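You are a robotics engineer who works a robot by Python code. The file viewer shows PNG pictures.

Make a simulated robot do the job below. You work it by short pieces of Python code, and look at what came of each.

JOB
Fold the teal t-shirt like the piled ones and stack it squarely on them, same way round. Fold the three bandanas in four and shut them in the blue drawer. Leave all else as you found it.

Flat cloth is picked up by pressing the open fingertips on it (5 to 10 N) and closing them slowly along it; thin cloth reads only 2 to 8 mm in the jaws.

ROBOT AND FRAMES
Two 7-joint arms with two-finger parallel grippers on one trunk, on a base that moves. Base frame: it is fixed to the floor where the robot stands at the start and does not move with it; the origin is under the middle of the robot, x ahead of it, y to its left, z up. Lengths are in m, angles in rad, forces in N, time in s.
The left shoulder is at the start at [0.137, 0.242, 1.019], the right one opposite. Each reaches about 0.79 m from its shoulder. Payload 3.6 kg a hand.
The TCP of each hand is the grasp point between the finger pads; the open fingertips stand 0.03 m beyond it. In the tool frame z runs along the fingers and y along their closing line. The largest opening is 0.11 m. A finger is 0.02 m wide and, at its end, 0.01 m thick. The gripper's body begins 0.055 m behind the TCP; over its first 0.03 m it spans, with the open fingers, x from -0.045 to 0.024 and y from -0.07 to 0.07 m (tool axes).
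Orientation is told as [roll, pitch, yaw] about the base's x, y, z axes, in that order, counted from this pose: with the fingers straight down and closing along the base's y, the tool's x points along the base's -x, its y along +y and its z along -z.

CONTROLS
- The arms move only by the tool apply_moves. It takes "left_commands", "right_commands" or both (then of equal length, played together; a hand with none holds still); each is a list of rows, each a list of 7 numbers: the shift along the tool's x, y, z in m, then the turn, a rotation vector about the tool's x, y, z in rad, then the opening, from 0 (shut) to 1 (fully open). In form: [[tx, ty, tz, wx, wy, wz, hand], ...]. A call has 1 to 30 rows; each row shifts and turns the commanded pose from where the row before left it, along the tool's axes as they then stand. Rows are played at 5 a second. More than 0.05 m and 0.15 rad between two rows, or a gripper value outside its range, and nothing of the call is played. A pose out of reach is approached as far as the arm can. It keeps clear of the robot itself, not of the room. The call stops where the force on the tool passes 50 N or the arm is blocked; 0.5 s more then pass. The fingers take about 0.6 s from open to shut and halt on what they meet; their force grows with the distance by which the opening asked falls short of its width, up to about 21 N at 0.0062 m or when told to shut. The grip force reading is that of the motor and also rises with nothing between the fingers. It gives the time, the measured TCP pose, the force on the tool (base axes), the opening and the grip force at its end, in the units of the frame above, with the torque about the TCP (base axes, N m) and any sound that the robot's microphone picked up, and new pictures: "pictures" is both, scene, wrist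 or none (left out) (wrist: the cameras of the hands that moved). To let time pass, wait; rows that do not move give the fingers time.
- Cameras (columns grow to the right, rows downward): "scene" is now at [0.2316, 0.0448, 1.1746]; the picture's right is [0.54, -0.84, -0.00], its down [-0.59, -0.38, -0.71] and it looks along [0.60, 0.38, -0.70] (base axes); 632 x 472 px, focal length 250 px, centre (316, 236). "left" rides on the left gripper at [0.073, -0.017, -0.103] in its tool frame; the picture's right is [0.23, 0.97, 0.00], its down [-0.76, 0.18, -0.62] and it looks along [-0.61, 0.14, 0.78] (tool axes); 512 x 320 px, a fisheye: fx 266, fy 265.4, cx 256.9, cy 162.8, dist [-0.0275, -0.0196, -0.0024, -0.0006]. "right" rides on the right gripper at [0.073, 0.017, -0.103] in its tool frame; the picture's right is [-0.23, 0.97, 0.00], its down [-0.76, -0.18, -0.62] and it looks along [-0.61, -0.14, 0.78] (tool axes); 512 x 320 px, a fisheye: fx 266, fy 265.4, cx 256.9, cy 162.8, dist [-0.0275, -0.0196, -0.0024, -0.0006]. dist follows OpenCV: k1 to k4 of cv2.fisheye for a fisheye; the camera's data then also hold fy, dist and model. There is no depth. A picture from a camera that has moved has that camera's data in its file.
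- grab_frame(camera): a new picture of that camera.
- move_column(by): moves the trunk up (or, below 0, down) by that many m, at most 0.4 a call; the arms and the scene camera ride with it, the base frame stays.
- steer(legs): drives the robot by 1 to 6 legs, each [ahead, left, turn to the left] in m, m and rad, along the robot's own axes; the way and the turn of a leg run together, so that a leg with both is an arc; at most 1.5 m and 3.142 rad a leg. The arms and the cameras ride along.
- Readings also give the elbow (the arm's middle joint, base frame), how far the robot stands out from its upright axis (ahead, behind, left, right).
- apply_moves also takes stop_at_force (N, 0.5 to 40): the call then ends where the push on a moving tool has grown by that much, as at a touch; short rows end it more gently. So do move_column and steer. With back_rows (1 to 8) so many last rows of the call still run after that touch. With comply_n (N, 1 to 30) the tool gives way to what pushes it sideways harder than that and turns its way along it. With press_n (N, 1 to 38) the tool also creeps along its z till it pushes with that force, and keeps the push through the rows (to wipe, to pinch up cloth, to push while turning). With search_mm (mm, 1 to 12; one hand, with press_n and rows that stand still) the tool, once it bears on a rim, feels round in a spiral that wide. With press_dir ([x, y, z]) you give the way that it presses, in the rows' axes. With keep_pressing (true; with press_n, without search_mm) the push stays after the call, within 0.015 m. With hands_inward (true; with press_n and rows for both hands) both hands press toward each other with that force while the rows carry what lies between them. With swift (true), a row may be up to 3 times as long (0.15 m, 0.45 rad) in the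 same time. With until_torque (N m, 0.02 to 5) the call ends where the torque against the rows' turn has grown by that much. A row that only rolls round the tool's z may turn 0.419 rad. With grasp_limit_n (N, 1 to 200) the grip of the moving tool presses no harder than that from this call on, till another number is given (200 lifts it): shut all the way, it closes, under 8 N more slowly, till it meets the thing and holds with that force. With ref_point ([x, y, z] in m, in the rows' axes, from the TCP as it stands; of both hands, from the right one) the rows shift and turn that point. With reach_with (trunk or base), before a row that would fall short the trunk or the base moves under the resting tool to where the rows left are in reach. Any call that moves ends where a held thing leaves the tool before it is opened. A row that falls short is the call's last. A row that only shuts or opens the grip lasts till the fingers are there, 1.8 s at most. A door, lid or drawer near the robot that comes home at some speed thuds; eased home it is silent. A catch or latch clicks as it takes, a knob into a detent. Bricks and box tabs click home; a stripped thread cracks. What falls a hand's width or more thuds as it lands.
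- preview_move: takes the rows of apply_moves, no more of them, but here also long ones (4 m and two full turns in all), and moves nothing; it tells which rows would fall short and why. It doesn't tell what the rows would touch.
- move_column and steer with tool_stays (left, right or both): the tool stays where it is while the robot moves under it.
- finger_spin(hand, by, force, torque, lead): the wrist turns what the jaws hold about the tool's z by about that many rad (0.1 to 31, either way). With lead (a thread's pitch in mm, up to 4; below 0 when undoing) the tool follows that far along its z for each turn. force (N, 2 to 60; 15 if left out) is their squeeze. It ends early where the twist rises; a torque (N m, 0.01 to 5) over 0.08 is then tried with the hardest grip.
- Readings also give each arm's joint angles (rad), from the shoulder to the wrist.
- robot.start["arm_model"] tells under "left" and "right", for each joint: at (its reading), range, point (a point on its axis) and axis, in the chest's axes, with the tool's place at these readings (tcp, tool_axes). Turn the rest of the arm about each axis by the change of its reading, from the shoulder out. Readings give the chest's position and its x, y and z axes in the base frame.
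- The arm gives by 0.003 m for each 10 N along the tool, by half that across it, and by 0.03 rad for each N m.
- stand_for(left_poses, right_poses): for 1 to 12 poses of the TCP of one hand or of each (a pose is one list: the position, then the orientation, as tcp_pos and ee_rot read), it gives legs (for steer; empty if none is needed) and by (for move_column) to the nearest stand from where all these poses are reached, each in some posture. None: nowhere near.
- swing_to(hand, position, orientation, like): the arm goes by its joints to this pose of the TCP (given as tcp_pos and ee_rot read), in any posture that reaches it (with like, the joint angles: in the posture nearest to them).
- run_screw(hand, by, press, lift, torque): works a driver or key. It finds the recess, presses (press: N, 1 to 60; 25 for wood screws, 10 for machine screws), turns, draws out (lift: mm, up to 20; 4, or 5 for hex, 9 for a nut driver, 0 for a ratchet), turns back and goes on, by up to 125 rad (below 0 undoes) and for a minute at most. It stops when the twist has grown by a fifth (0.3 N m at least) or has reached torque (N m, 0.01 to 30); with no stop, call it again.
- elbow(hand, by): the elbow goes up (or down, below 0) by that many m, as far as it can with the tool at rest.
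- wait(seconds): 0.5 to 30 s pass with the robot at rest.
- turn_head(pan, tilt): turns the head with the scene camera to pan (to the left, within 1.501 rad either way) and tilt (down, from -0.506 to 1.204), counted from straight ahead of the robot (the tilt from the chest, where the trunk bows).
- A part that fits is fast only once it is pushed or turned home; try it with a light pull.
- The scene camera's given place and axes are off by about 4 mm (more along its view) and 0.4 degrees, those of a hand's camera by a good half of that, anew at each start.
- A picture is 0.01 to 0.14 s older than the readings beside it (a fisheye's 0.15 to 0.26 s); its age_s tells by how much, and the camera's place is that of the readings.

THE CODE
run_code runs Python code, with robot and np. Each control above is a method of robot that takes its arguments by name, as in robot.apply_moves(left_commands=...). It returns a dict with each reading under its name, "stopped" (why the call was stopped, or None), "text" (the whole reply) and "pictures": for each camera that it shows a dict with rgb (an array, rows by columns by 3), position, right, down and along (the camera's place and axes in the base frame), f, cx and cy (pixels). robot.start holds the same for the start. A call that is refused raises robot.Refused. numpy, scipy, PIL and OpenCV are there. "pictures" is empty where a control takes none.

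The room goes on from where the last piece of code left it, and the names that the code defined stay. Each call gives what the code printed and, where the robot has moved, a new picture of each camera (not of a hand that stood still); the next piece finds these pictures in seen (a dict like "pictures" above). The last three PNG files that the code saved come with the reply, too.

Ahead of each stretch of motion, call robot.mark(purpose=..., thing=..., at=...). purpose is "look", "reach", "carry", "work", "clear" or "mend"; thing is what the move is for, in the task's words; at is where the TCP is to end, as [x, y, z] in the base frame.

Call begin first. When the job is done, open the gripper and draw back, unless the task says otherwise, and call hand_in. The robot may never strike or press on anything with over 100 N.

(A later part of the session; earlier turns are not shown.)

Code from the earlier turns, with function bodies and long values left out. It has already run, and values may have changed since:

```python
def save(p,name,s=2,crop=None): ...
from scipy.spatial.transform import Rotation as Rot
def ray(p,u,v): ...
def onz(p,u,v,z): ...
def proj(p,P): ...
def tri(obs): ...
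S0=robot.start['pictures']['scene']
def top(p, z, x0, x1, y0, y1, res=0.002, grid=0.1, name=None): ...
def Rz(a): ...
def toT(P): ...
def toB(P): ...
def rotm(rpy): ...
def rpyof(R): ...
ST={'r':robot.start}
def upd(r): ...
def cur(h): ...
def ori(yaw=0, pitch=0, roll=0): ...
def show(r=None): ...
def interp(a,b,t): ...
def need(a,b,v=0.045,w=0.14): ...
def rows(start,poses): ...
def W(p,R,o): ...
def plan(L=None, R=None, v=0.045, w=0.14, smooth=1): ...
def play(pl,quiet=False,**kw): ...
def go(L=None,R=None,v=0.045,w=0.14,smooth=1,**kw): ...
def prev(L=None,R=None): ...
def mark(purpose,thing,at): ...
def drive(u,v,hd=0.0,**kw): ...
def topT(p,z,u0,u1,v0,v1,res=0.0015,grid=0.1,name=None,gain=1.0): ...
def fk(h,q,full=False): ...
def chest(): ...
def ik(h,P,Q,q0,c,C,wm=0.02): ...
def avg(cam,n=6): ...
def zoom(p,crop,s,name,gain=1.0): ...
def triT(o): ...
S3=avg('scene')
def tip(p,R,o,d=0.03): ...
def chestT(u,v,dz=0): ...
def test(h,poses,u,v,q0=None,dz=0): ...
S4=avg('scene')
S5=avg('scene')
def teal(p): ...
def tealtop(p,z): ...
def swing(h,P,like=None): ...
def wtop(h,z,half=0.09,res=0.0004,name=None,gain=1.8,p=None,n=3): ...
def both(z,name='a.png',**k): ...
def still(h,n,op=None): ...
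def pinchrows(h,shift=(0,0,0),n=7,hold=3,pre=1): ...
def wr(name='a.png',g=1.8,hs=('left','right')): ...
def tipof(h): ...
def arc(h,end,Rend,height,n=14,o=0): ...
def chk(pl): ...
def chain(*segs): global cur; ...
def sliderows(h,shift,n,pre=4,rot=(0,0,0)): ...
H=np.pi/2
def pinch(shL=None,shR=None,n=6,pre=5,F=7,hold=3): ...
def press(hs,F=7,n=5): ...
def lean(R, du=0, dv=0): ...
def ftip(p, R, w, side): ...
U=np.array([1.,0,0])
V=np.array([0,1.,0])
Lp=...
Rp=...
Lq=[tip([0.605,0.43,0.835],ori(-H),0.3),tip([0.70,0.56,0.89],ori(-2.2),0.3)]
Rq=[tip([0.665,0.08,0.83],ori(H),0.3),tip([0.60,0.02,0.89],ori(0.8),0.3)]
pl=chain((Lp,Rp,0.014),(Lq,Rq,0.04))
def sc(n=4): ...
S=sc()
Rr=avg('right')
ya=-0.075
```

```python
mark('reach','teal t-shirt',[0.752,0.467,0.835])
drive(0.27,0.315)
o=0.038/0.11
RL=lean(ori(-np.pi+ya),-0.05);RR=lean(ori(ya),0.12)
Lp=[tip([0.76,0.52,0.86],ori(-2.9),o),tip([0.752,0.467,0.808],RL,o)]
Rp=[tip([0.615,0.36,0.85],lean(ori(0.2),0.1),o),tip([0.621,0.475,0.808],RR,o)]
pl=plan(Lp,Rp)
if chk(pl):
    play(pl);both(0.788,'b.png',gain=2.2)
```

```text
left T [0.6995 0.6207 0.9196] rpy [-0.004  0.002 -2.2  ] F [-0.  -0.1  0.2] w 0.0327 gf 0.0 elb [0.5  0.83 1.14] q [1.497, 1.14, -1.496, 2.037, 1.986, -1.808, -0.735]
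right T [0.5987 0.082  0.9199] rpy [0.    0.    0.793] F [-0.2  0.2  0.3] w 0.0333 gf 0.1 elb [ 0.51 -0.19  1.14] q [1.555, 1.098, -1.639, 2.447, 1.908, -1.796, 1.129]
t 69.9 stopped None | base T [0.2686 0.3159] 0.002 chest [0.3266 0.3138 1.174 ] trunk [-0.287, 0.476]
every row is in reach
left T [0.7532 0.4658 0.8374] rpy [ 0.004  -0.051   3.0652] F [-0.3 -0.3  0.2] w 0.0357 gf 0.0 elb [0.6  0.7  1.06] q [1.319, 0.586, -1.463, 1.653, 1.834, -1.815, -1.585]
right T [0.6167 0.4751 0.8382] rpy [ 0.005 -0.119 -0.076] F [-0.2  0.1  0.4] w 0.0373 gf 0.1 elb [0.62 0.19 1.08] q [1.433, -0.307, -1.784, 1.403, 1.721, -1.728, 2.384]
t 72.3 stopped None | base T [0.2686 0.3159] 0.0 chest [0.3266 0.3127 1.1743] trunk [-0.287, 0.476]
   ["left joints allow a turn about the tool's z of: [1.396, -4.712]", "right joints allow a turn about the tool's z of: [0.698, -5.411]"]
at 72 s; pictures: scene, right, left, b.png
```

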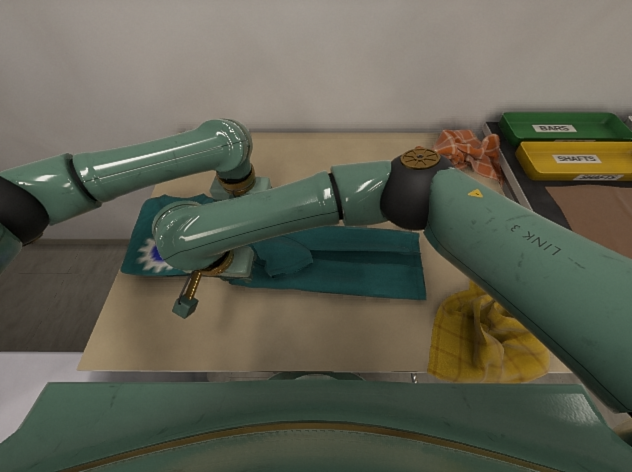

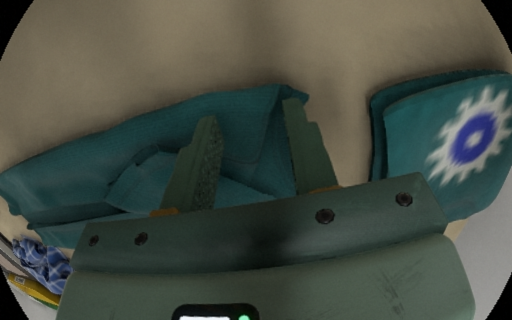

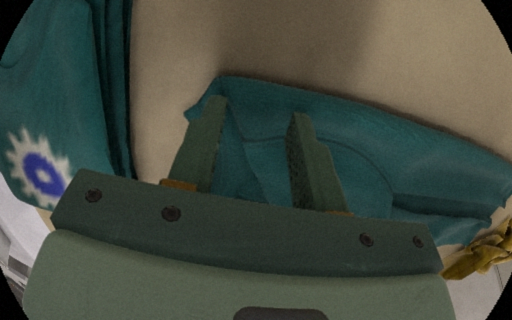

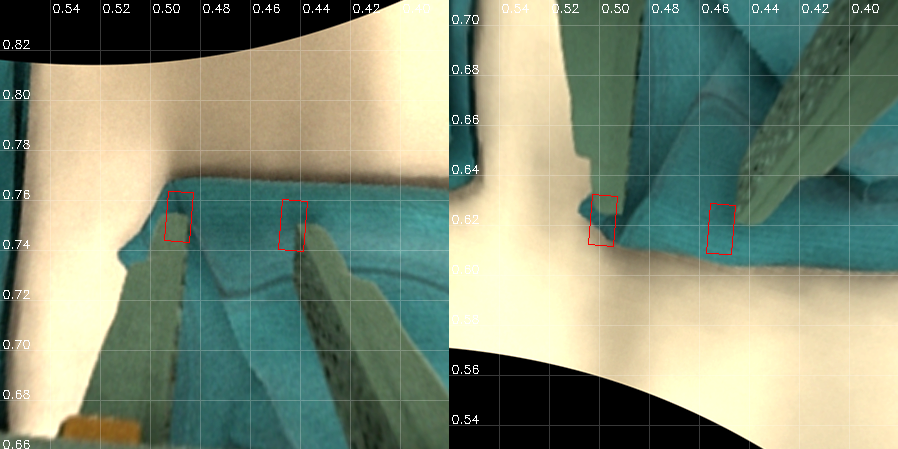

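```python
go([tip([0.753,0.461,0.789],RL,o)],[tip([0.622,0.464,0.789],RR,o)],v=0.015,quiet=True)
r=press(['left','right'],7.5)
mark('work','teal t-shirt',cur('left')[0])
if min(r['left_force'][2],r['right_force'][2])>4:
    pinch((-0.001,-0.014,0),(-0.001,-0.014,0),pre=0,F=7.5);wr(g=2.4)
```

```text
{'left': (array([0.7535, 0.4618, 0.7837]), 8.0), 'right': (array([0.6234, 0.4639, 0.7837]), 6.2)}
left T [0.7533 0.4484 0.8138] rpy [ 0.003  -0.041   3.0692] F [-0.   1.7  8.1] w 0.0068 gf 5.4 elb [0.6  0.69 1.05] q [1.276, 0.525, -1.47, 1.597, 1.763, -1.775, -1.592]
right T [0.6189 0.4507 0.8133] rpy [ 0.012 -0.122 -0.073] F [0.3 1.6 6.4] w 0.007 gf 5.9 elb [0.62 0.17 1.07] q [1.395, -0.227, -1.82, 1.47, 1.641, -1.677, 2.372]
t 76.4 stopped None | base T [0.2686 0.3159] 0.0 chest [0.3256 0.3133 1.1743] trunk [-0.287, 0.476]
   ["left joints allow a turn about the tool's z of: [1.396, -4.712]", "right joints allow a turn about the tool's z of: [0.524, -5.236]"]
at 76 s; pictures: scene, right, left, a.png
```

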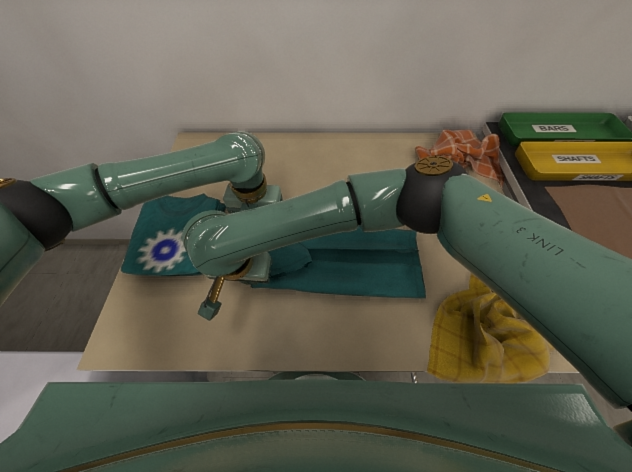

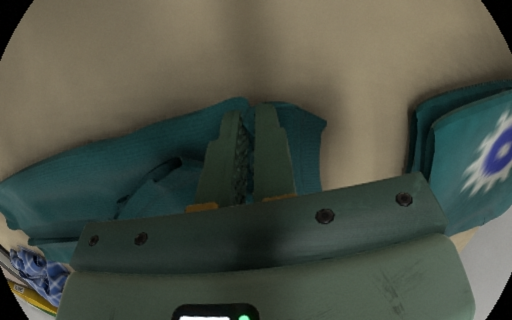

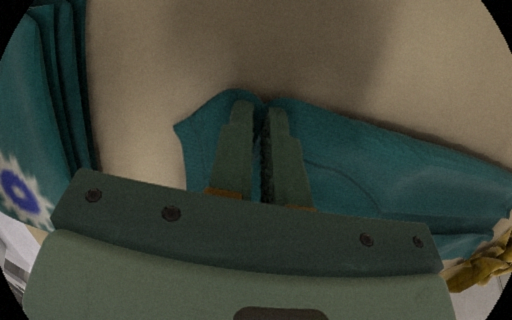

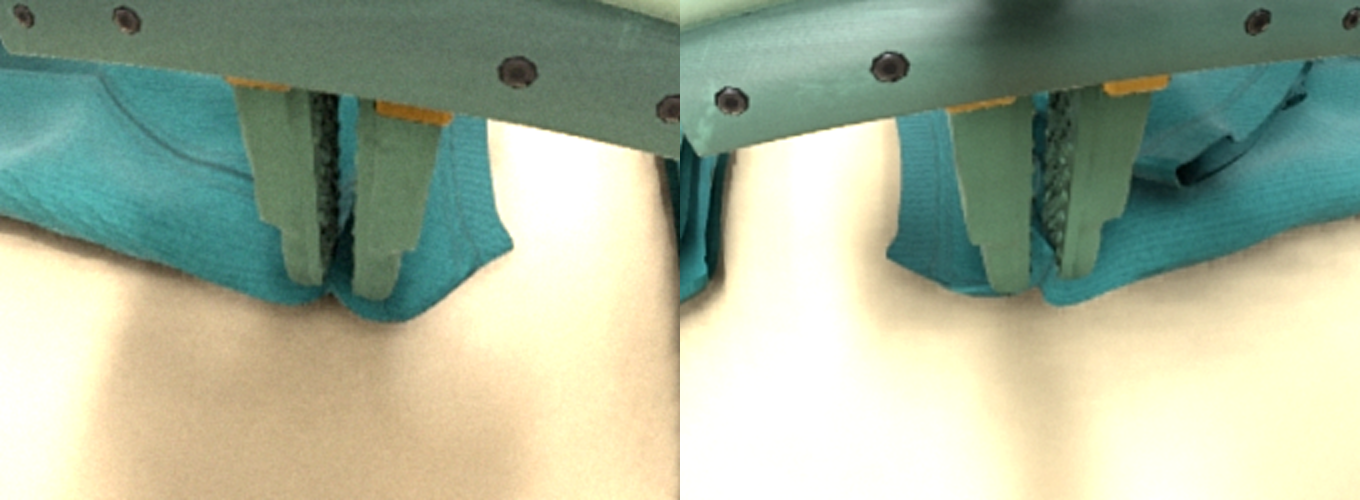

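```python
Lp=[tip([0.751,0.42,0.845],lean(RL,0,0.08),0),tip([0.746,0.35,0.905],lean(RL,0,0.18),0),tip([0.741,0.283,0.928],lean(RL,0,0.28),0)]
Rp=[tip([0.621,0.425,0.843],lean(RR,0,0.08),0),tip([0.616,0.36,0.90],lean(RR,0,0.18),0),tip([0.611,0.297,0.922],lean(RR,0,0.28),0)]
pl=plan(Lp,Rp,v=0.028)
if chk(pl):
    mark('work','teal t-shirt',Lp[-1][0]);play(pl)
    if not ST['r']['stopped']: drive(0.265,0.14,tool_stays='both')
    wr(g=2.4)
```

```text
every row is in reach
left T [0.7429 0.2747 0.9538] rpy [-0.272  -0.072   3.0852] F [-0.5 -0.2 -0.4] w 0.006 gf 3.7 elb [0.65 0.49 1.16] q [1.717, -0.105, -1.67, 1.216, 2.344, -2.187, -1.121]
right T [0.6075 0.288  0.9474] rpy [ 0.295 -0.096 -0.106] F [ 0.1  0.2 -0.1] w 0.0057 gf 3.1 elb [ 0.63 -0.05  1.13] q [1.588, 0.492, -1.604, 2.327, 1.691, -1.604, 2.426]
t 79.0 stopped None | base T [0.2686 0.316 ] 0.0 chest [0.3266 0.3134 1.1742] trunk [-0.287, 0.476]
   ["left joints allow a turn about the tool's z of: [2.269, -4.712]", "right joints allow a turn about the tool's z of: [0.524, -5.411]"]
left T [0.7429 0.2763 0.9532] rpy [-0.279  -0.075   3.0862] F [-0.3 -0.1  0.1] w 0.006 gf 3.1 elb [0.64 0.49 1.17] q [1.726, 0.438, -1.676, 1.695, 2.286, -2.182, -1.189]
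right T [0.6074 0.2895 0.9473] rpy [ 0.293 -0.096 -0.106] F [0.1 0.1 0. ] w 0.0057 gf 3.5 elb [ 0.65 -0.05  1.13] q [1.593, -0.091, -1.6, 1.799, 1.709, -1.623, 2.491]
t 83.4 stopped None | base T [0.2631 0.1378] -0.003 chest [0.3231 0.138  1.1742] trunk [-0.287, 0.476]
at 84 s; pictures: scene, right, left, a.png
```

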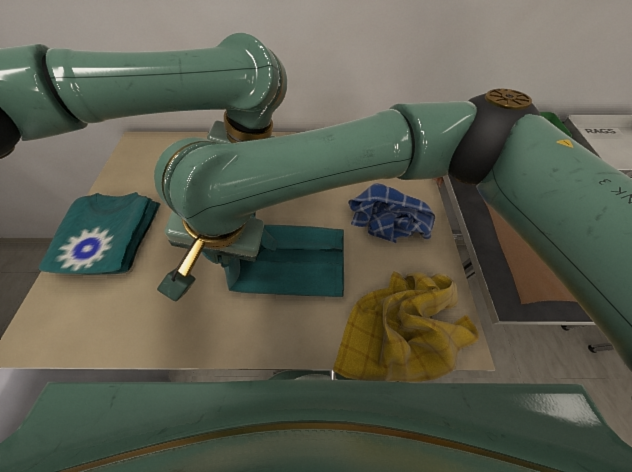

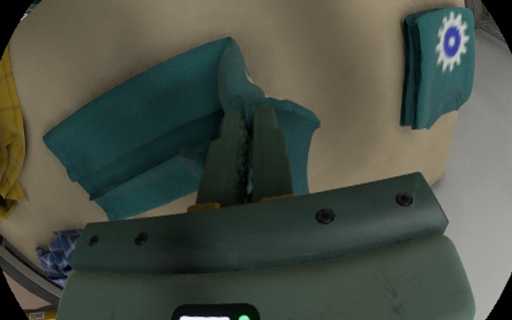

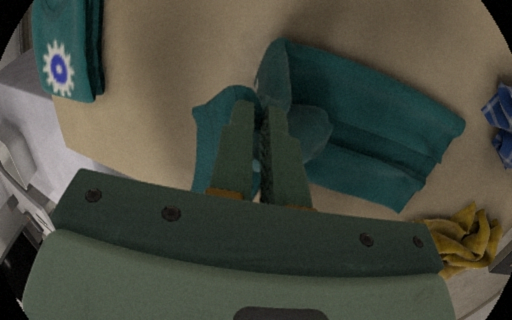

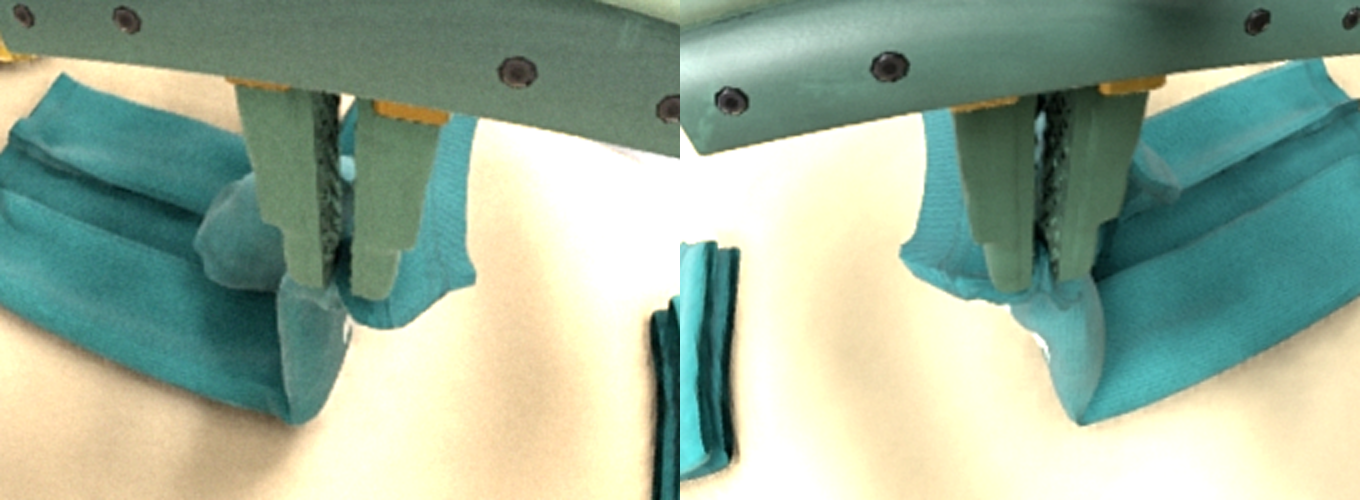

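```python
S=sc();topT(S,0.786,0.5,0.85,0.0,0.6,0.0005,0.05,'c.png',1.8)
for aa in(0.6,0.5,0.4):
    Lp=[tip([0.736,0.215,0.895],lean(RL,0,0.4),0),tip([0.731,0.155,0.842],lean(RL,0,aa),0),tip([0.728,0.128,0.802],lean(RL,0,aa),0)]
    Rp=[tip([0.606,0.232,0.892],lean(RR,0,0.4),0),tip([0.601,0.175,0.84],lean(RR,0,aa),0),tip([0.598,0.149,0.802],lean(RR,0,aa),0)]
    pl=plan(Lp,Rp,v=0.022)
    if chk(pl):
        mark('work','teal t-shirt',Lp[-1][0]);play(pl)
        S=sc();topT(S,0.792,0.5,0.85,0.0,0.6,0.0005,0.05,'b.png',1.8);wr(g=2.4);break
```

```text
every row is in reach
left T [0.7289 0.1107 0.8274] rpy [-0.6    -0.084   3.1052] F [-1.   0.   0.1] w 0.006 gf 3.7 elb [0.61 0.24 1.09] q [1.452, -0.365, -1.916, 0.78, 2.199, -2.257, -1.189]
right T [0.5942 0.1317 0.8261] rpy [ 0.611 -0.056 -0.125] F [0.6 0.2 0.6] w 0.0056 gf 3.3 elb [ 0.56 -0.26  1.01] q [1.117, 0.625, -1.653, 2.204, 1.021, -1.093, 2.086]
t 86.3 stopped None | base T [0.2631 0.1378] -0.003 chest [0.3232 0.1376 1.1741] trunk [-0.287, 0.476]
   ["left joints allow a turn about the tool's z of: [2.094, -4.189]", "right joints allow a turn about the tool's z of: [1.571, -6.283]"]
at 86 s; pictures: scene, right, left, c.png, b.png, a.png
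```

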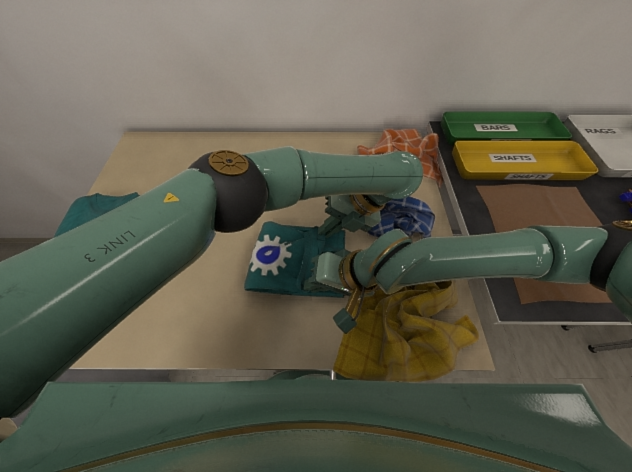

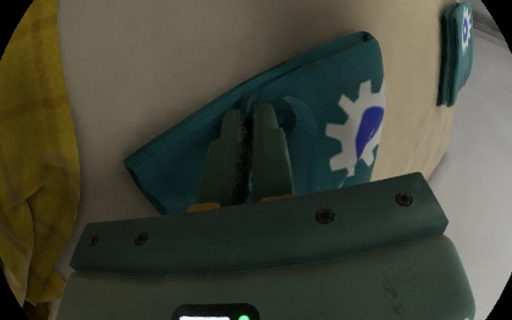

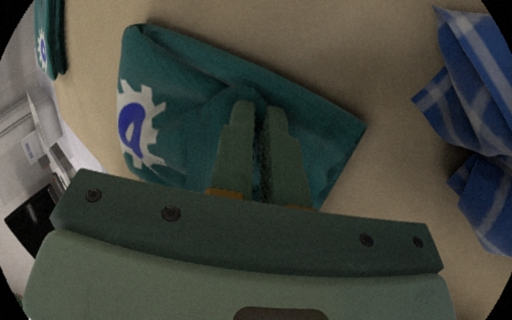

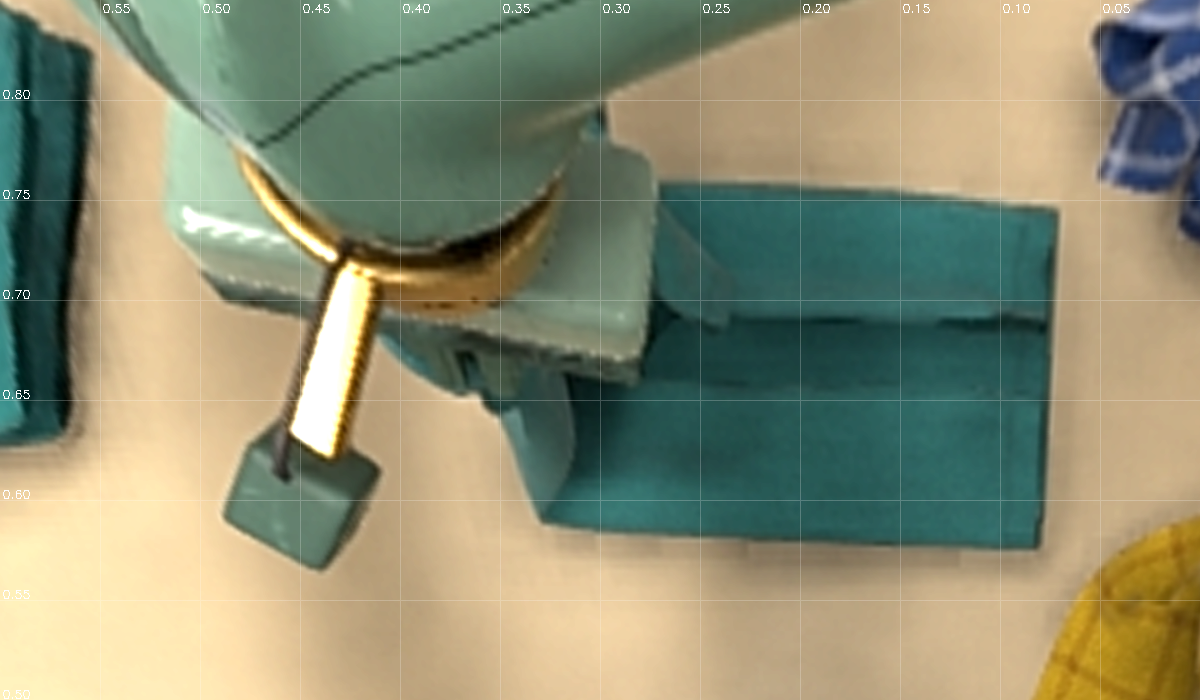

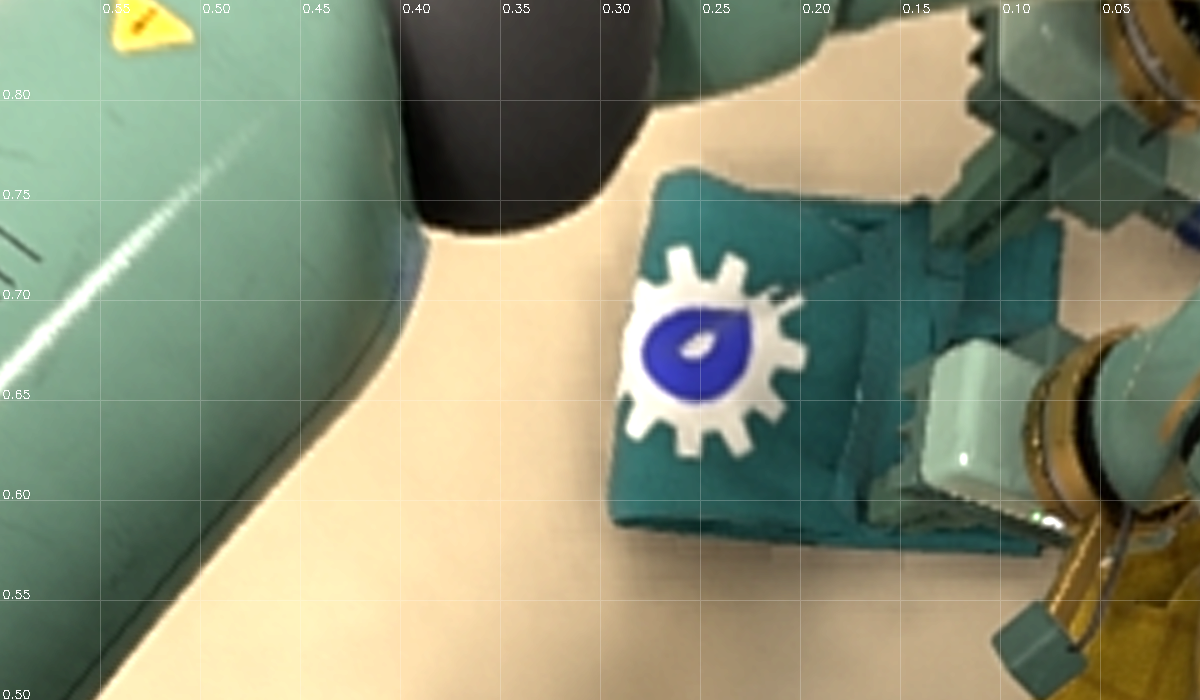

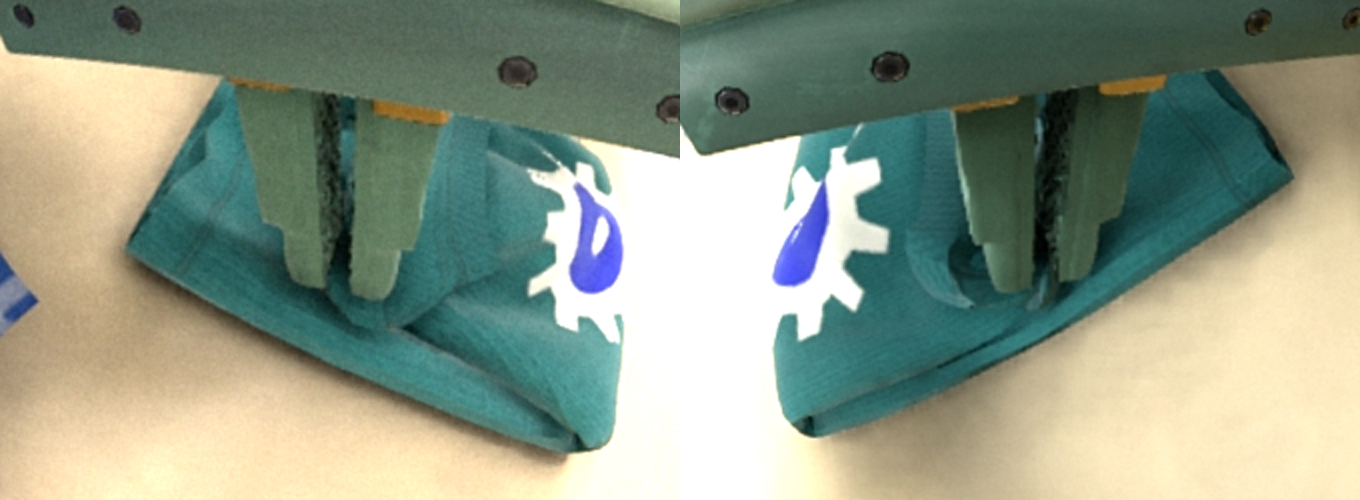

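```python
Lp=[ftip([0.729,0.146,0.810],lean(RL,0,0.35),0.018,V),ftip([0.729,0.152,0.806],lean(RL,0,-0.1),0.034,V),ftip([0.726,0.105,0.802],lean(RL,0,-0.2),0.03,V),ftip([0.723,0.066,0.798],lean(RL,0,-0.2),0.024,V)]
Rp=[ftip([0.599,0.167,0.810],lean(RR,0,0.35),0.018,V),ftip([0.600,0.173,0.806],lean(RR,0,-0.1),0.034,V),ftip([0.597,0.122,0.802],lean(RR,0,-0.2),0.03,V),ftip([0.594,0.080,0.798],lean(RR,0,-0.2),0.024,V)]
Lq=[tip([0.724,0.05,0.84],lean(RL,0,-0.1),0.3),tip([0.76,0.27,0.88],RL,0.4)]
Rq=[tip([0.594,0.06,0.84],lean(RR,0,-0.1),0.3),tip([0.58,0.04,0.88],RR,0.4)]
pl=chain((Lp,Rp,0.014),(Lq,Rq,0.04))
if chk(pl):
    mark('clear','teal t-shirt',Lq[-1][0]);play(pl)
    S=sc();topT(S,0.795,0.5,0.85,0.0,0.4,0.0004,0.05,'b.png',1.8);wr(g=2.2)
```

```text
every row is in reach
left T [0.762  0.2702 0.9087] rpy [ 0.005  -0.049   3.0672] F [ 0.2 -0.2  0.5] w 0.0445 gf 0.0 elb [0.62 0.52 1.12] q [1.518, 0.543, -1.513, 1.658, 2.035, -1.89, -1.499]
right T [0.5772 0.0401 0.9101] rpy [ 0.005 -0.119 -0.076] F [0.  0.2 0.4] w 0.044 gf 0.1 elb [ 0.62 -0.24  1.14] q [1.634, 0.531, -1.791, 2.423, 1.773, -1.819, 2.573]
t 91.3 stopped None | base T [0.2631 0.1378] -0.003 chest [0.3228 0.1379 1.1753] trunk [-0.287, 0.476]
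   ["left joints allow a turn about the tool's z of: [1.92, -5.061]", "right joints allow a turn about the tool's z of: [0.349, -5.934]"]
at 91 s; pictures: scene, right, left, b.png, a.png
```

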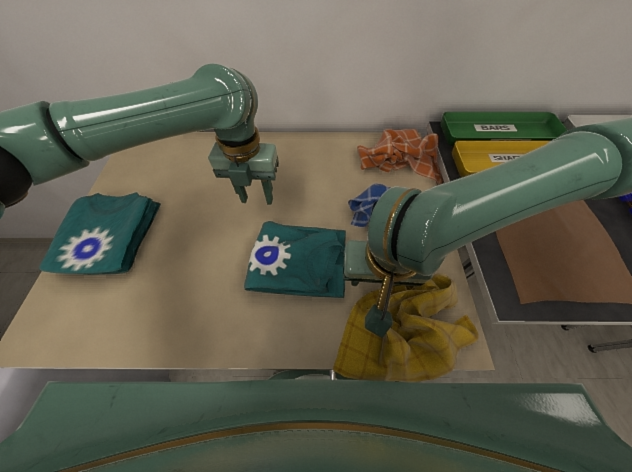

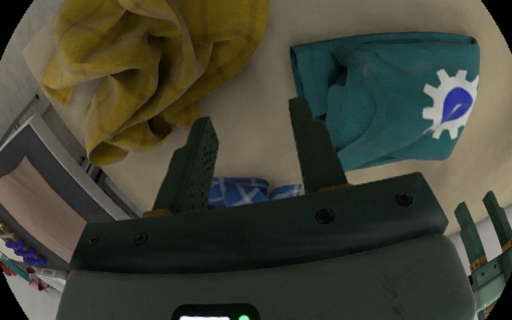

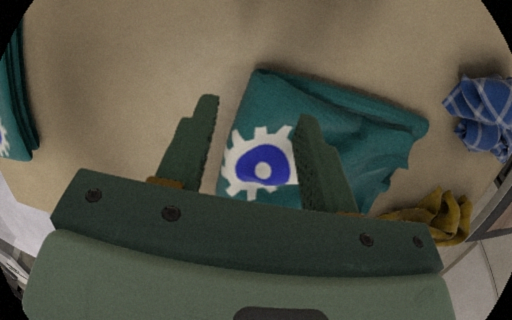

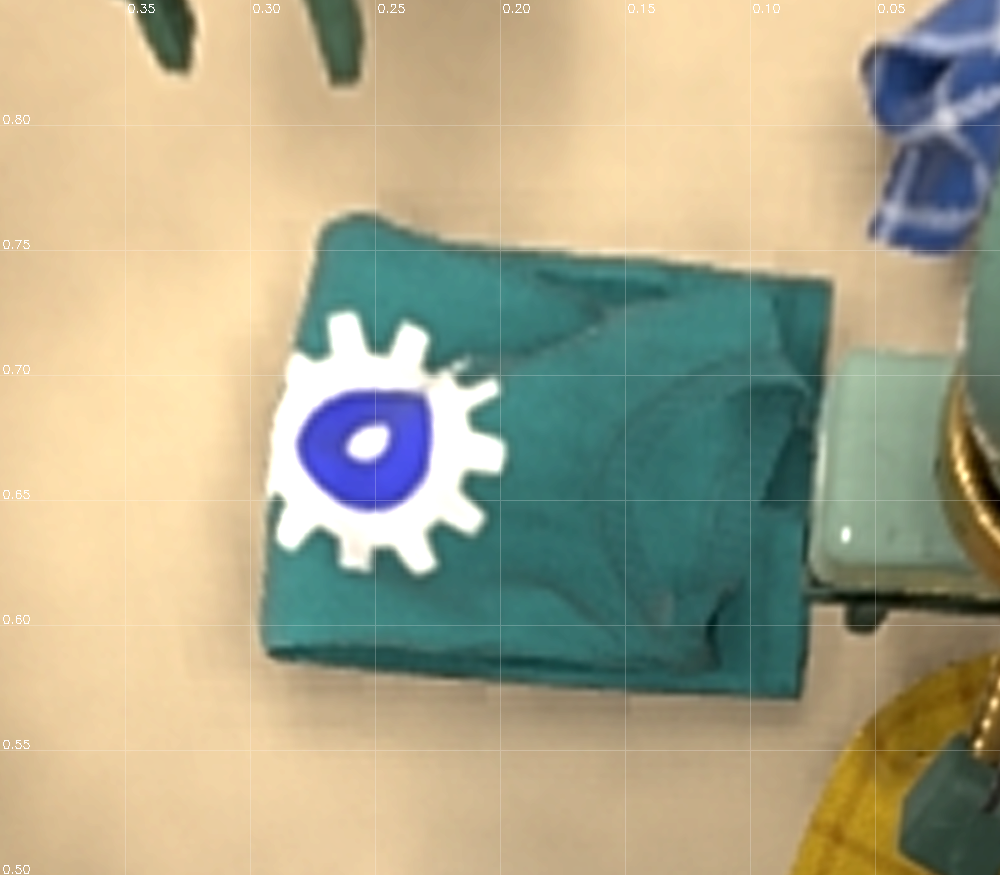

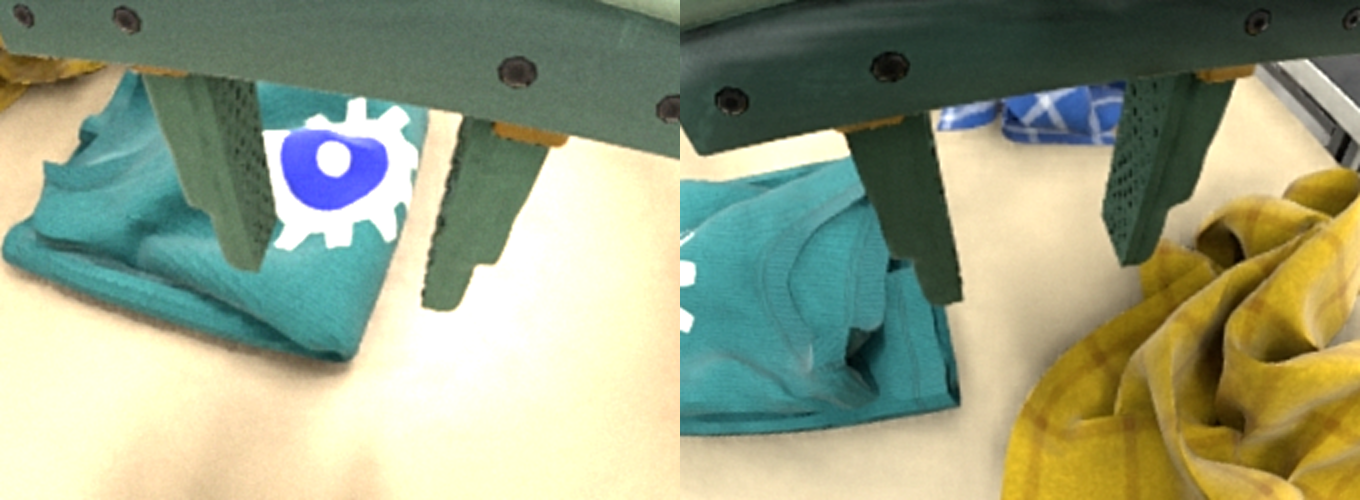

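```python
Rp=[tip([0.597,0.12,0.845],lean(RR,0,-0.1),0.2),ftip([0.598,0.165,0.812],lean(RR,0,-0.25),0.016,V),ftip([0.598,0.155,0.799],lean(RR,0,-0.25),0.016,V)]
Rb=[ftip([0.596,0.115,0.796],lean(RR,0,-0.25),0.016,V),ftip([0.594,0.082,0.7935],lean(RR,0,-0.25),0.016,V)]
Rq=[tip([0.594,0.06,0.825],lean(RR,0,-0.1),0.3),tip([0.70,-0.02,0.89],ori(0),0.6)]
pl=chain((None,Rp,0.03),(None,Rb,0.014),(None,Rq,0.04))
if chk(pl):
    mark('work','teal t-shirt',Rb[-1][0]);play(pl)
    S=sc();topT(S,0.795,0.5,0.85,0.0,0.4,0.0004,0.05,'b.png',1.8)
for p in(S5,S4): 
    q=dict(p);q['position']=np.array(p['position'])+toB([0.003,0,0.011])
    print('edge',[toT(onz(q,u_,v_,0.781)) for u_,v_ in ([(150,370),(350,371.5)] if p is S5 else [(150,293),(350,295)])])
print('drape',triT([(S0,345/2,680/2),(S3,390/2,695/2)]))
def flat(h,psi,beta):
    s=1 if h=='right' else -1
    z=np.array([np.cos(psi),s*np.sin(psi),0]);x=np.array([np.sin(psi),-s*np.cos(psi),0]);y=np.cross(z,x)
    return Rot.from_rotvec([0,beta,0]).as_matrix()@np.c_[x,y,z]
for h,dv in(('left',0.058),('right',-0.058)):
    q0=np.array([0.5,0.8,-1.0,2.0,0.8,-1.6,0.3])
    test(h,[tip([0.39,0.40+dv,0.79],flat(h,0.4,0.2),0),tip([0.43,0.40+dv,0.79],flat(h,0.4,0.2),0),tip([0.58,0.40+dv,1.04],flat(h,0.4,1.2),0)],0.06,0.40,q0)
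    test(h,[tip([0.84,0.655+dv,1.04],flat(h,0.4,1.2),0),tip([0.66,0.655+dv,0.835],flat(h,0.4,0.55),0),tip([0.60,0.655+dv,0.86],flat(h,0.4,0.55),0)],0.23,0.43,q0)
```

```text
every row is in reach
left T [0.7618 0.2702 0.9083] rpy [ 0.005  -0.049   3.0672] F [-0.1 -0.1  0.2] w 0.0445 gf 0.0 elb [0.62 0.52 1.11] q [1.52, 0.543, -1.513, 1.662, 2.037, -1.89, -1.497]
right T [ 0.7    -0.0206  0.9204] rpy [ 0.007 -0.002 -0.002] F [0.1 0.2 0.4] w 0.0661 gf 0.0 elb [ 0.59 -0.29  1.15] q [1.658, 0.726, -1.686, 2.014, 1.983, -1.731, 1.834]
t 95.9 stopped None | base T [0.2631 0.1378] -0.003 chest [0.3231 0.1378 1.1742] trunk [-0.287, 0.476]
   ["right joints allow a turn about the tool's z of: [1.222, -5.411]"]
edge [array([0.4368, 0.5688, 0.781 ]), array([0.4354, 0.1883, 0.781 ])]
edge [array([0.44  , 0.6694, 0.781 ]), array([0.4367, 0.23  , 0.781 ])]
drape (array([ 0.4707,  0.8492, -0.0706]), [0.0032, 0.0032])
  l [0.363 0.47  0.795] err 0.000 0.00 [-0.01  0.65 -1.19  2.06 -1.16 -0.97  0.4 ] marg 0.45 elb [0.1  0.81 0.91]
  l [0.403 0.47  0.795] err 0.000 0.00 [ 0.05  0.62 -1.12  2.03 -1.08 -0.88  0.34] marg 0.48 elb [0.12 0.8  0.9 ]
  l [0.57  0.47  1.066] err 0.000 0.00 [ 1.66  0.64 -1.29  1.95  1.84 -1.57  0.12] marg 0.56 elb [0.4  0.81 1.16]
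  l [0.83  0.725 1.066] err 0.000 0.00 [ 1.46  0.91 -0.97  1.5   2.08 -1.72 -0.6 ] marg 0.79 elb [0.52 0.9  1.13]
  l [0.636 0.725 0.849] err 0.000 0.00 [ 0.2   1.42 -0.9   2.23 -0.56 -0.47  0.54] marg 0.29 elb [0.33 0.98 1.1 ]
  l [0.576 0.725 0.874] err 0.000 0.00 [ 0.13  1.62 -1.03  2.41 -0.8  -0.68  0.87] marg 0.10 elb [0.32 0.98 1.16]
  r [0.363 0.33  0.795] err 0.000 0.00 [-0.02  0.65 -1.19  2.06 -1.16 -0.98  0.41] marg 0.45 elb [ 0.11 -0.01  0.91]
  r [0.403 0.33  0.795] err 0.000 0.00 [ 0.04  0.62 -1.12  2.03 -1.08 -0.89  0.34] marg 0.48 elb [ 0.12 -0.    0.9 ]
  r [0.57  0.33  1.066] err 0.000 0.00 [ 1.66  0.65 -1.29  1.96  1.84 -1.57  0.13] marg 0.56 elb [ 0.41 -0.01  1.16]
  r [0.83  0.585 1.066] err 0.000 0.00 [ 1.74 -0.17 -1.35  0.93  1.74 -1.45 -0.12] marg 0.23 elb [0.61 0.27 1.18]
  r [0.636 0.585 0.849] err 0.000 0.00 [ 0.64 -0.03 -1.41  1.73 -0.01 -1.5   0.19] marg 0.37 elb [0.46 0.23 0.9 ]
  r [0.576 0.585 0.874] err 0.000 0.00 [ 0.46 -0.06 -1.4   1.89 -0.09 -1.64  0.12] marg 0.34 elb [0.41 0.24 0.88]
at 96 s; pictures: scene, right, b.png
```

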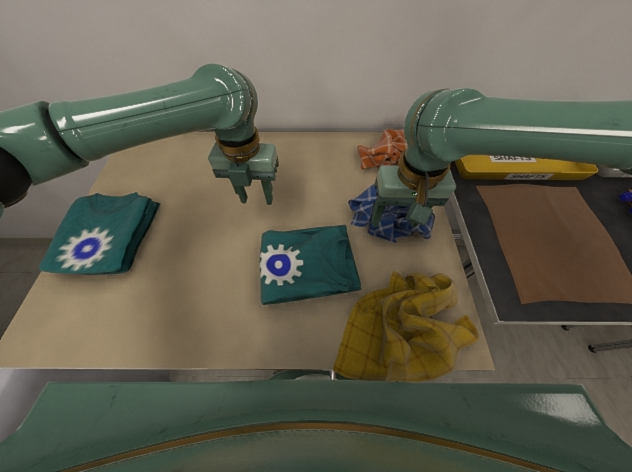

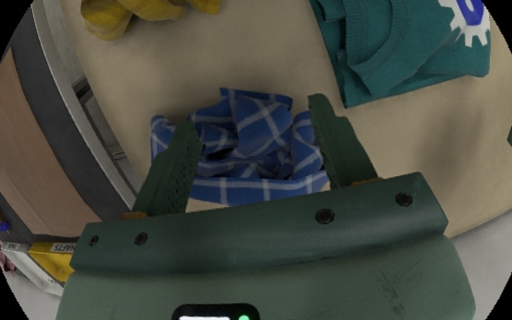

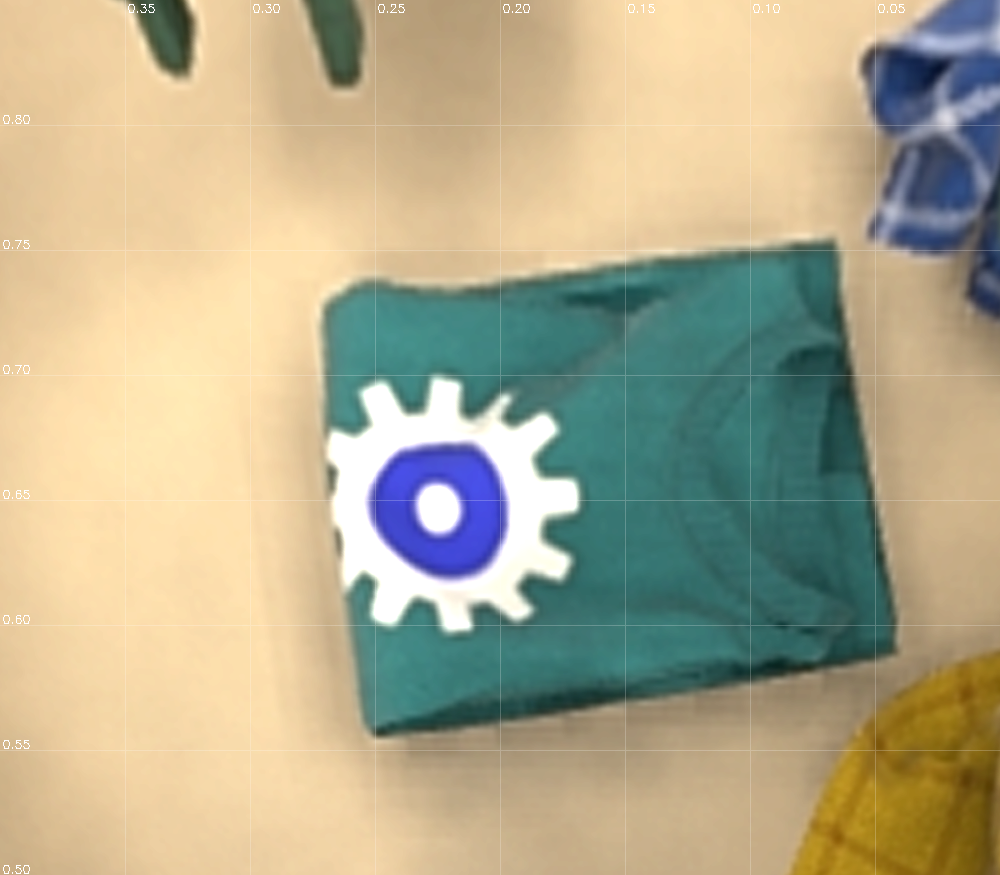

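```python
mark('reach','teal t-shirt',[0.66,0.135,0.84])
drive(0.075,0.39)
y0=np.radians(7.7);o=0.085/0.11
Rp=[tip([0.65,0.145,0.85],ori(y0),o),tip([0.660,0.136,0.80],ori(y0),o)]
Lp=[tip([0.48,0.58,0.90],lean(ori(-2.3),0.3),0.4),tip([0.40,0.58,0.89],flat('left',0.4,0.9),0.4)]
pl=plan(Lp,Rp)
if chk(pl):
    play(pl);press(['right'],5,12)
```

```text
left T [0.5718 0.5263 0.9092] rpy [ 0.007  -0.047   3.0722] F [-0.2  0.2  0.3] w 0.0445 gf 0.0 elb [0.43 0.77 1.11] q [1.52, 0.545, -1.511, 1.662, 2.037, -1.89, -1.496]
right T [0.5109 0.2353 0.921 ] rpy [ 0.004 -0.004  0.002] F [-0.1 -0.1  0.6] w 0.0661 gf 0.1 elb [ 0.41 -0.03  1.15] q [1.66, 0.724, -1.688, 2.016, 1.981, -1.731, 1.838]
t 98.2 stopped None | base T [0.0755 0.3915] 0.013 chest [0.1337 0.3915 1.1744] trunk [-0.288, 0.475]
left hand would fall short: row 10, 11, 12, 13, 14 (row 10: joint 4 at its end (1 is at the shoulder); short by 0.016 m and 0.14 rad; the last pose is in reach with the trunk moved by 0.1 m; with reach_with the robot looks for a place from which the rows are in reach)
at 98 s; pictures: scene, right, left
```

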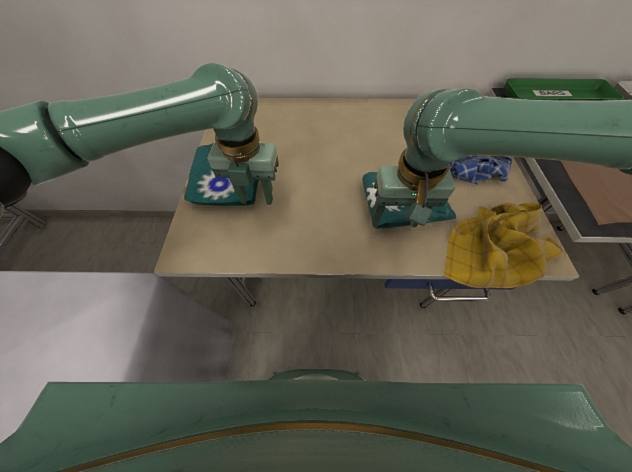

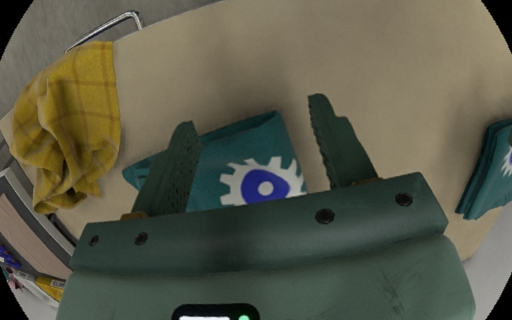

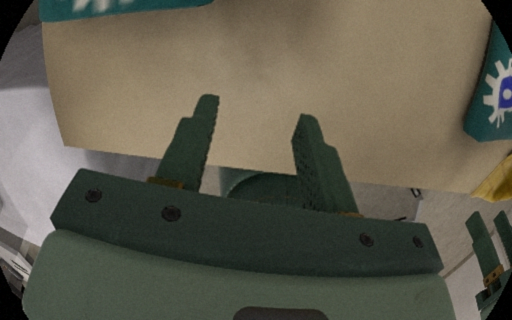

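```python
Lp=[tip([0.50,0.56,0.86],lean(ori(-2.2),0.2),0.4),tip([0.41,0.55,0.83],flat('left',0.4,1.0),0.4)]
pl=plan(Lp,Rp)
if chk(pl):
    play(pl);press(['right'],5,12)
```

```text
left hand would fall short: row 13, 14 (row 13: joint 4 at its end (1 is at the shoulder); short by 0.017 m and 0.14 rad; the last pose is in reach with the trunk moved by 0.05 m; with reach_with the robot looks for a place from which the rows are in reach)
at 98 s; pictures: scene
```

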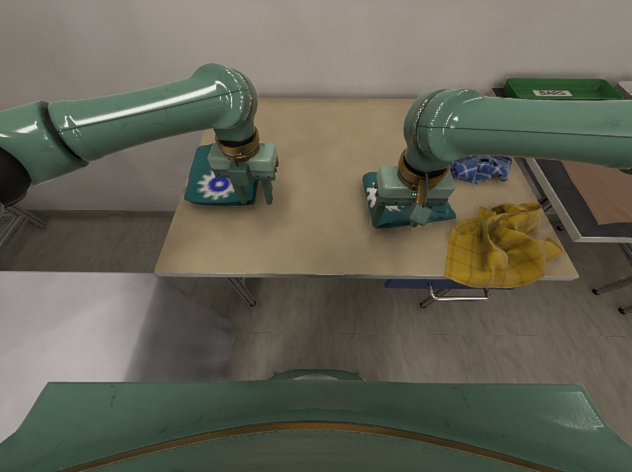

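```python
Lp=[tip([0.53,0.53,0.865],flat('left',0.4,0.6),0.4),tip([0.39,0.53,0.815],flat('left',0.4,0.25),0.4)]
pl=plan(Lp,Rp)
if chk(pl):
    play(pl);press(['right'],5,12)
```

```text
every row is in reach
left T [0.3629 0.5396 0.8224] rpy [ 1.339 -0.098 -1.959] F [ 0.2 -0.6  0.5] w 0.0445 gf 0.0 elb [0.11 0.87 0.97] q [-0.105, 0.949, -1.114, 2.262, -1.133, -0.969, 0.524]
right T [0.6611 0.1348 0.8295] rpy [-0.002  0.006  0.133] F [-0.5  0.4  1.1] w 0.0853 gf 0.3 elb [ 0.42 -0.    1.09] q [1.429, 0.604, -1.555, 1.196, 1.871, -1.602, 0.962]
t 102.0 stopped None | base T [0.0759 0.3911] 0.013 chest [0.1348 0.3899 1.1751] trunk [-0.288, 0.475]
   ["left joints allow a turn about the tool's z of: [4.189, -6.283]", "right joints allow a turn about the tool's z of: [2.094, -4.014]"]
{'right': (array([0.6612, 0.1348, 0.794 ]), 3.9)}
at 105 s; pictures: scene, right, left
```

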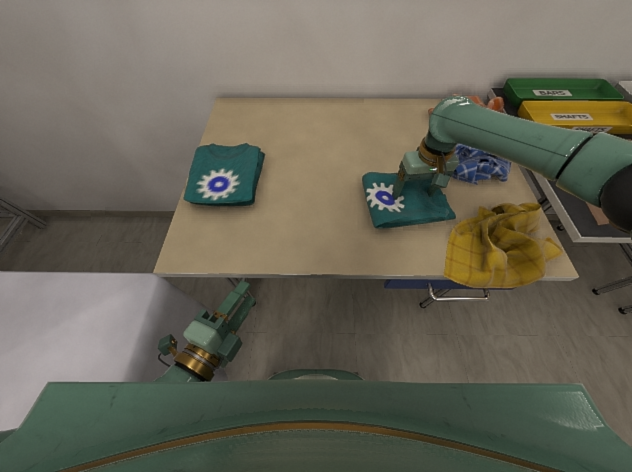

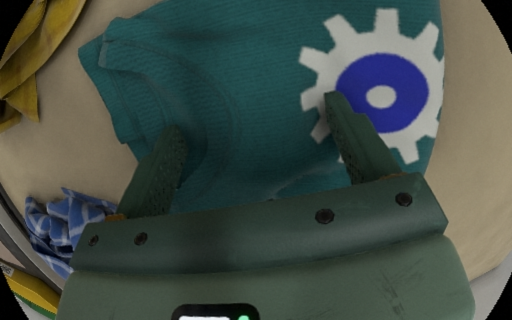

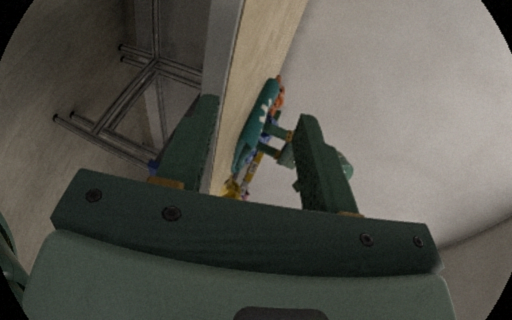

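```python
print(toT(ST['r']['right_torque']),toT(ST['r']['right_force']));wr(g=2.2,hs=('right',))
S=sc();topT(S,0.82,0.55,0.9,0.5,0.82,0.0004,0.05,'b.png',1.6);
```

```text
[0.1354 0.0124 0.03  ] [-0.5148 -0.505   3.9   ]
at 110 s; pictures: a.png, b.png
```

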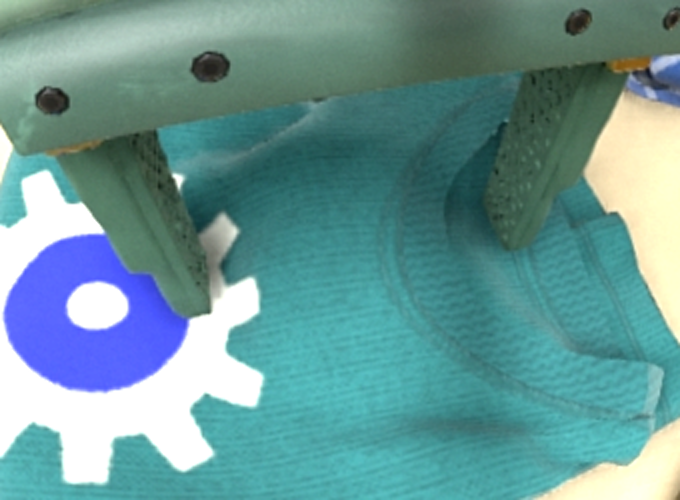

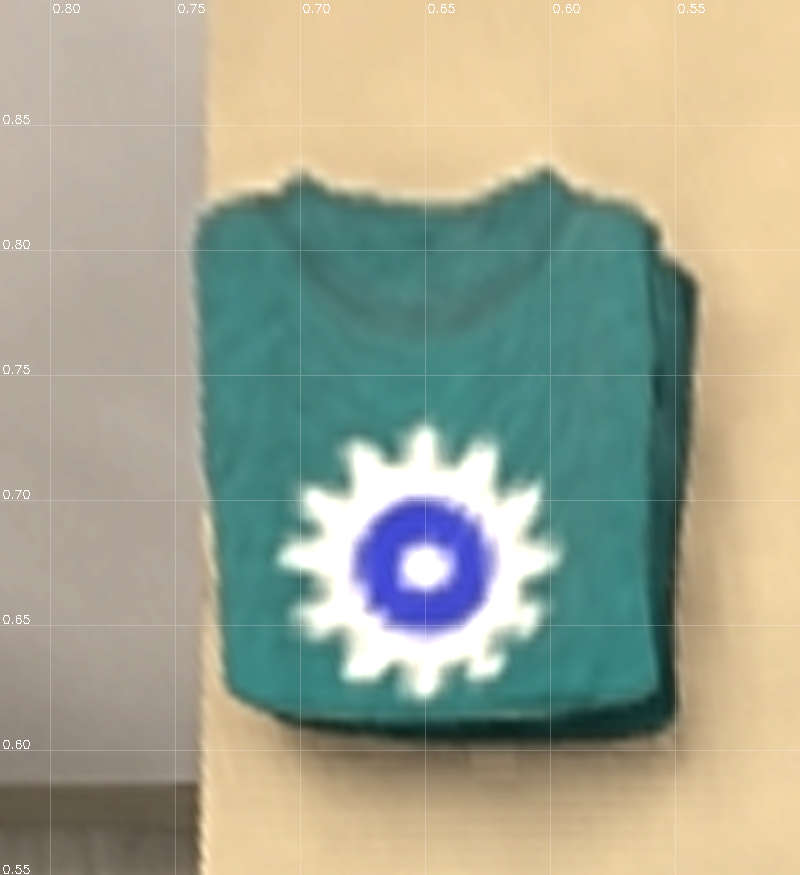

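```python
P,R,o=cur('right');R1=Rot.from_rotvec(Rz(y0)@np.array([0.06,0,0])).as_matrix()@R
ps=[interp((P,R,o),(P,R1,o),t) for t in(0.5,1,1,1,1)]
n=17
for i in range(1,n+1):
    s=i/n;e=0.5*s+0.5*(0.5-0.5*np.cos(np.pi*s));er=min(1,e*1.12)
    ps.append(W([P[0]+(0.52-P[0])*e**1.6,P[1]+(0.39-P[1])*e,P[2]],Rz(np.radians(82.3)*er)@R1,o))
pl={'right':ps}
if chk(pl):
    mark('carry','teal t-shirt',ps[-1][0])
    Rz_=cur('right')[1]
    play(pl,press_n=5.5)
    S=sc();topT(S,0.795,0.33,0.7,0.2,0.6,0.0004,0.05,'b.png',1.8)
```

```text
every row is in reach
left T [0.3639 0.5403 0.8222] rpy [ 1.337 -0.096 -1.959] F [ 0.  -0.4  0.2] w 0.0445 gf 0.1 elb [0.11 0.87 0.97] q [-0.103, 0.951, -1.114, 2.262, -1.129, -0.969, 0.524]
right T [0.5188 0.3897 0.8193] rpy [0.066 0.007 1.573] F [ 0.9 -0.6  3. ] w 0.085 gf 0.1 elb [0.44 0.12 1.06] q [1.351, 0.194, -1.607, 1.518, 1.812, -1.766, 0.328]
t 117.0 stopped None | base T [0.0759 0.3911] 0.013 chest [0.1349 0.3899 1.175 ] trunk [-0.288, 0.475]
   ["right joints allow a turn about the tool's z of: [2.793, -3.316]"]
at 118 s; pictures: scene, right, b.png
```

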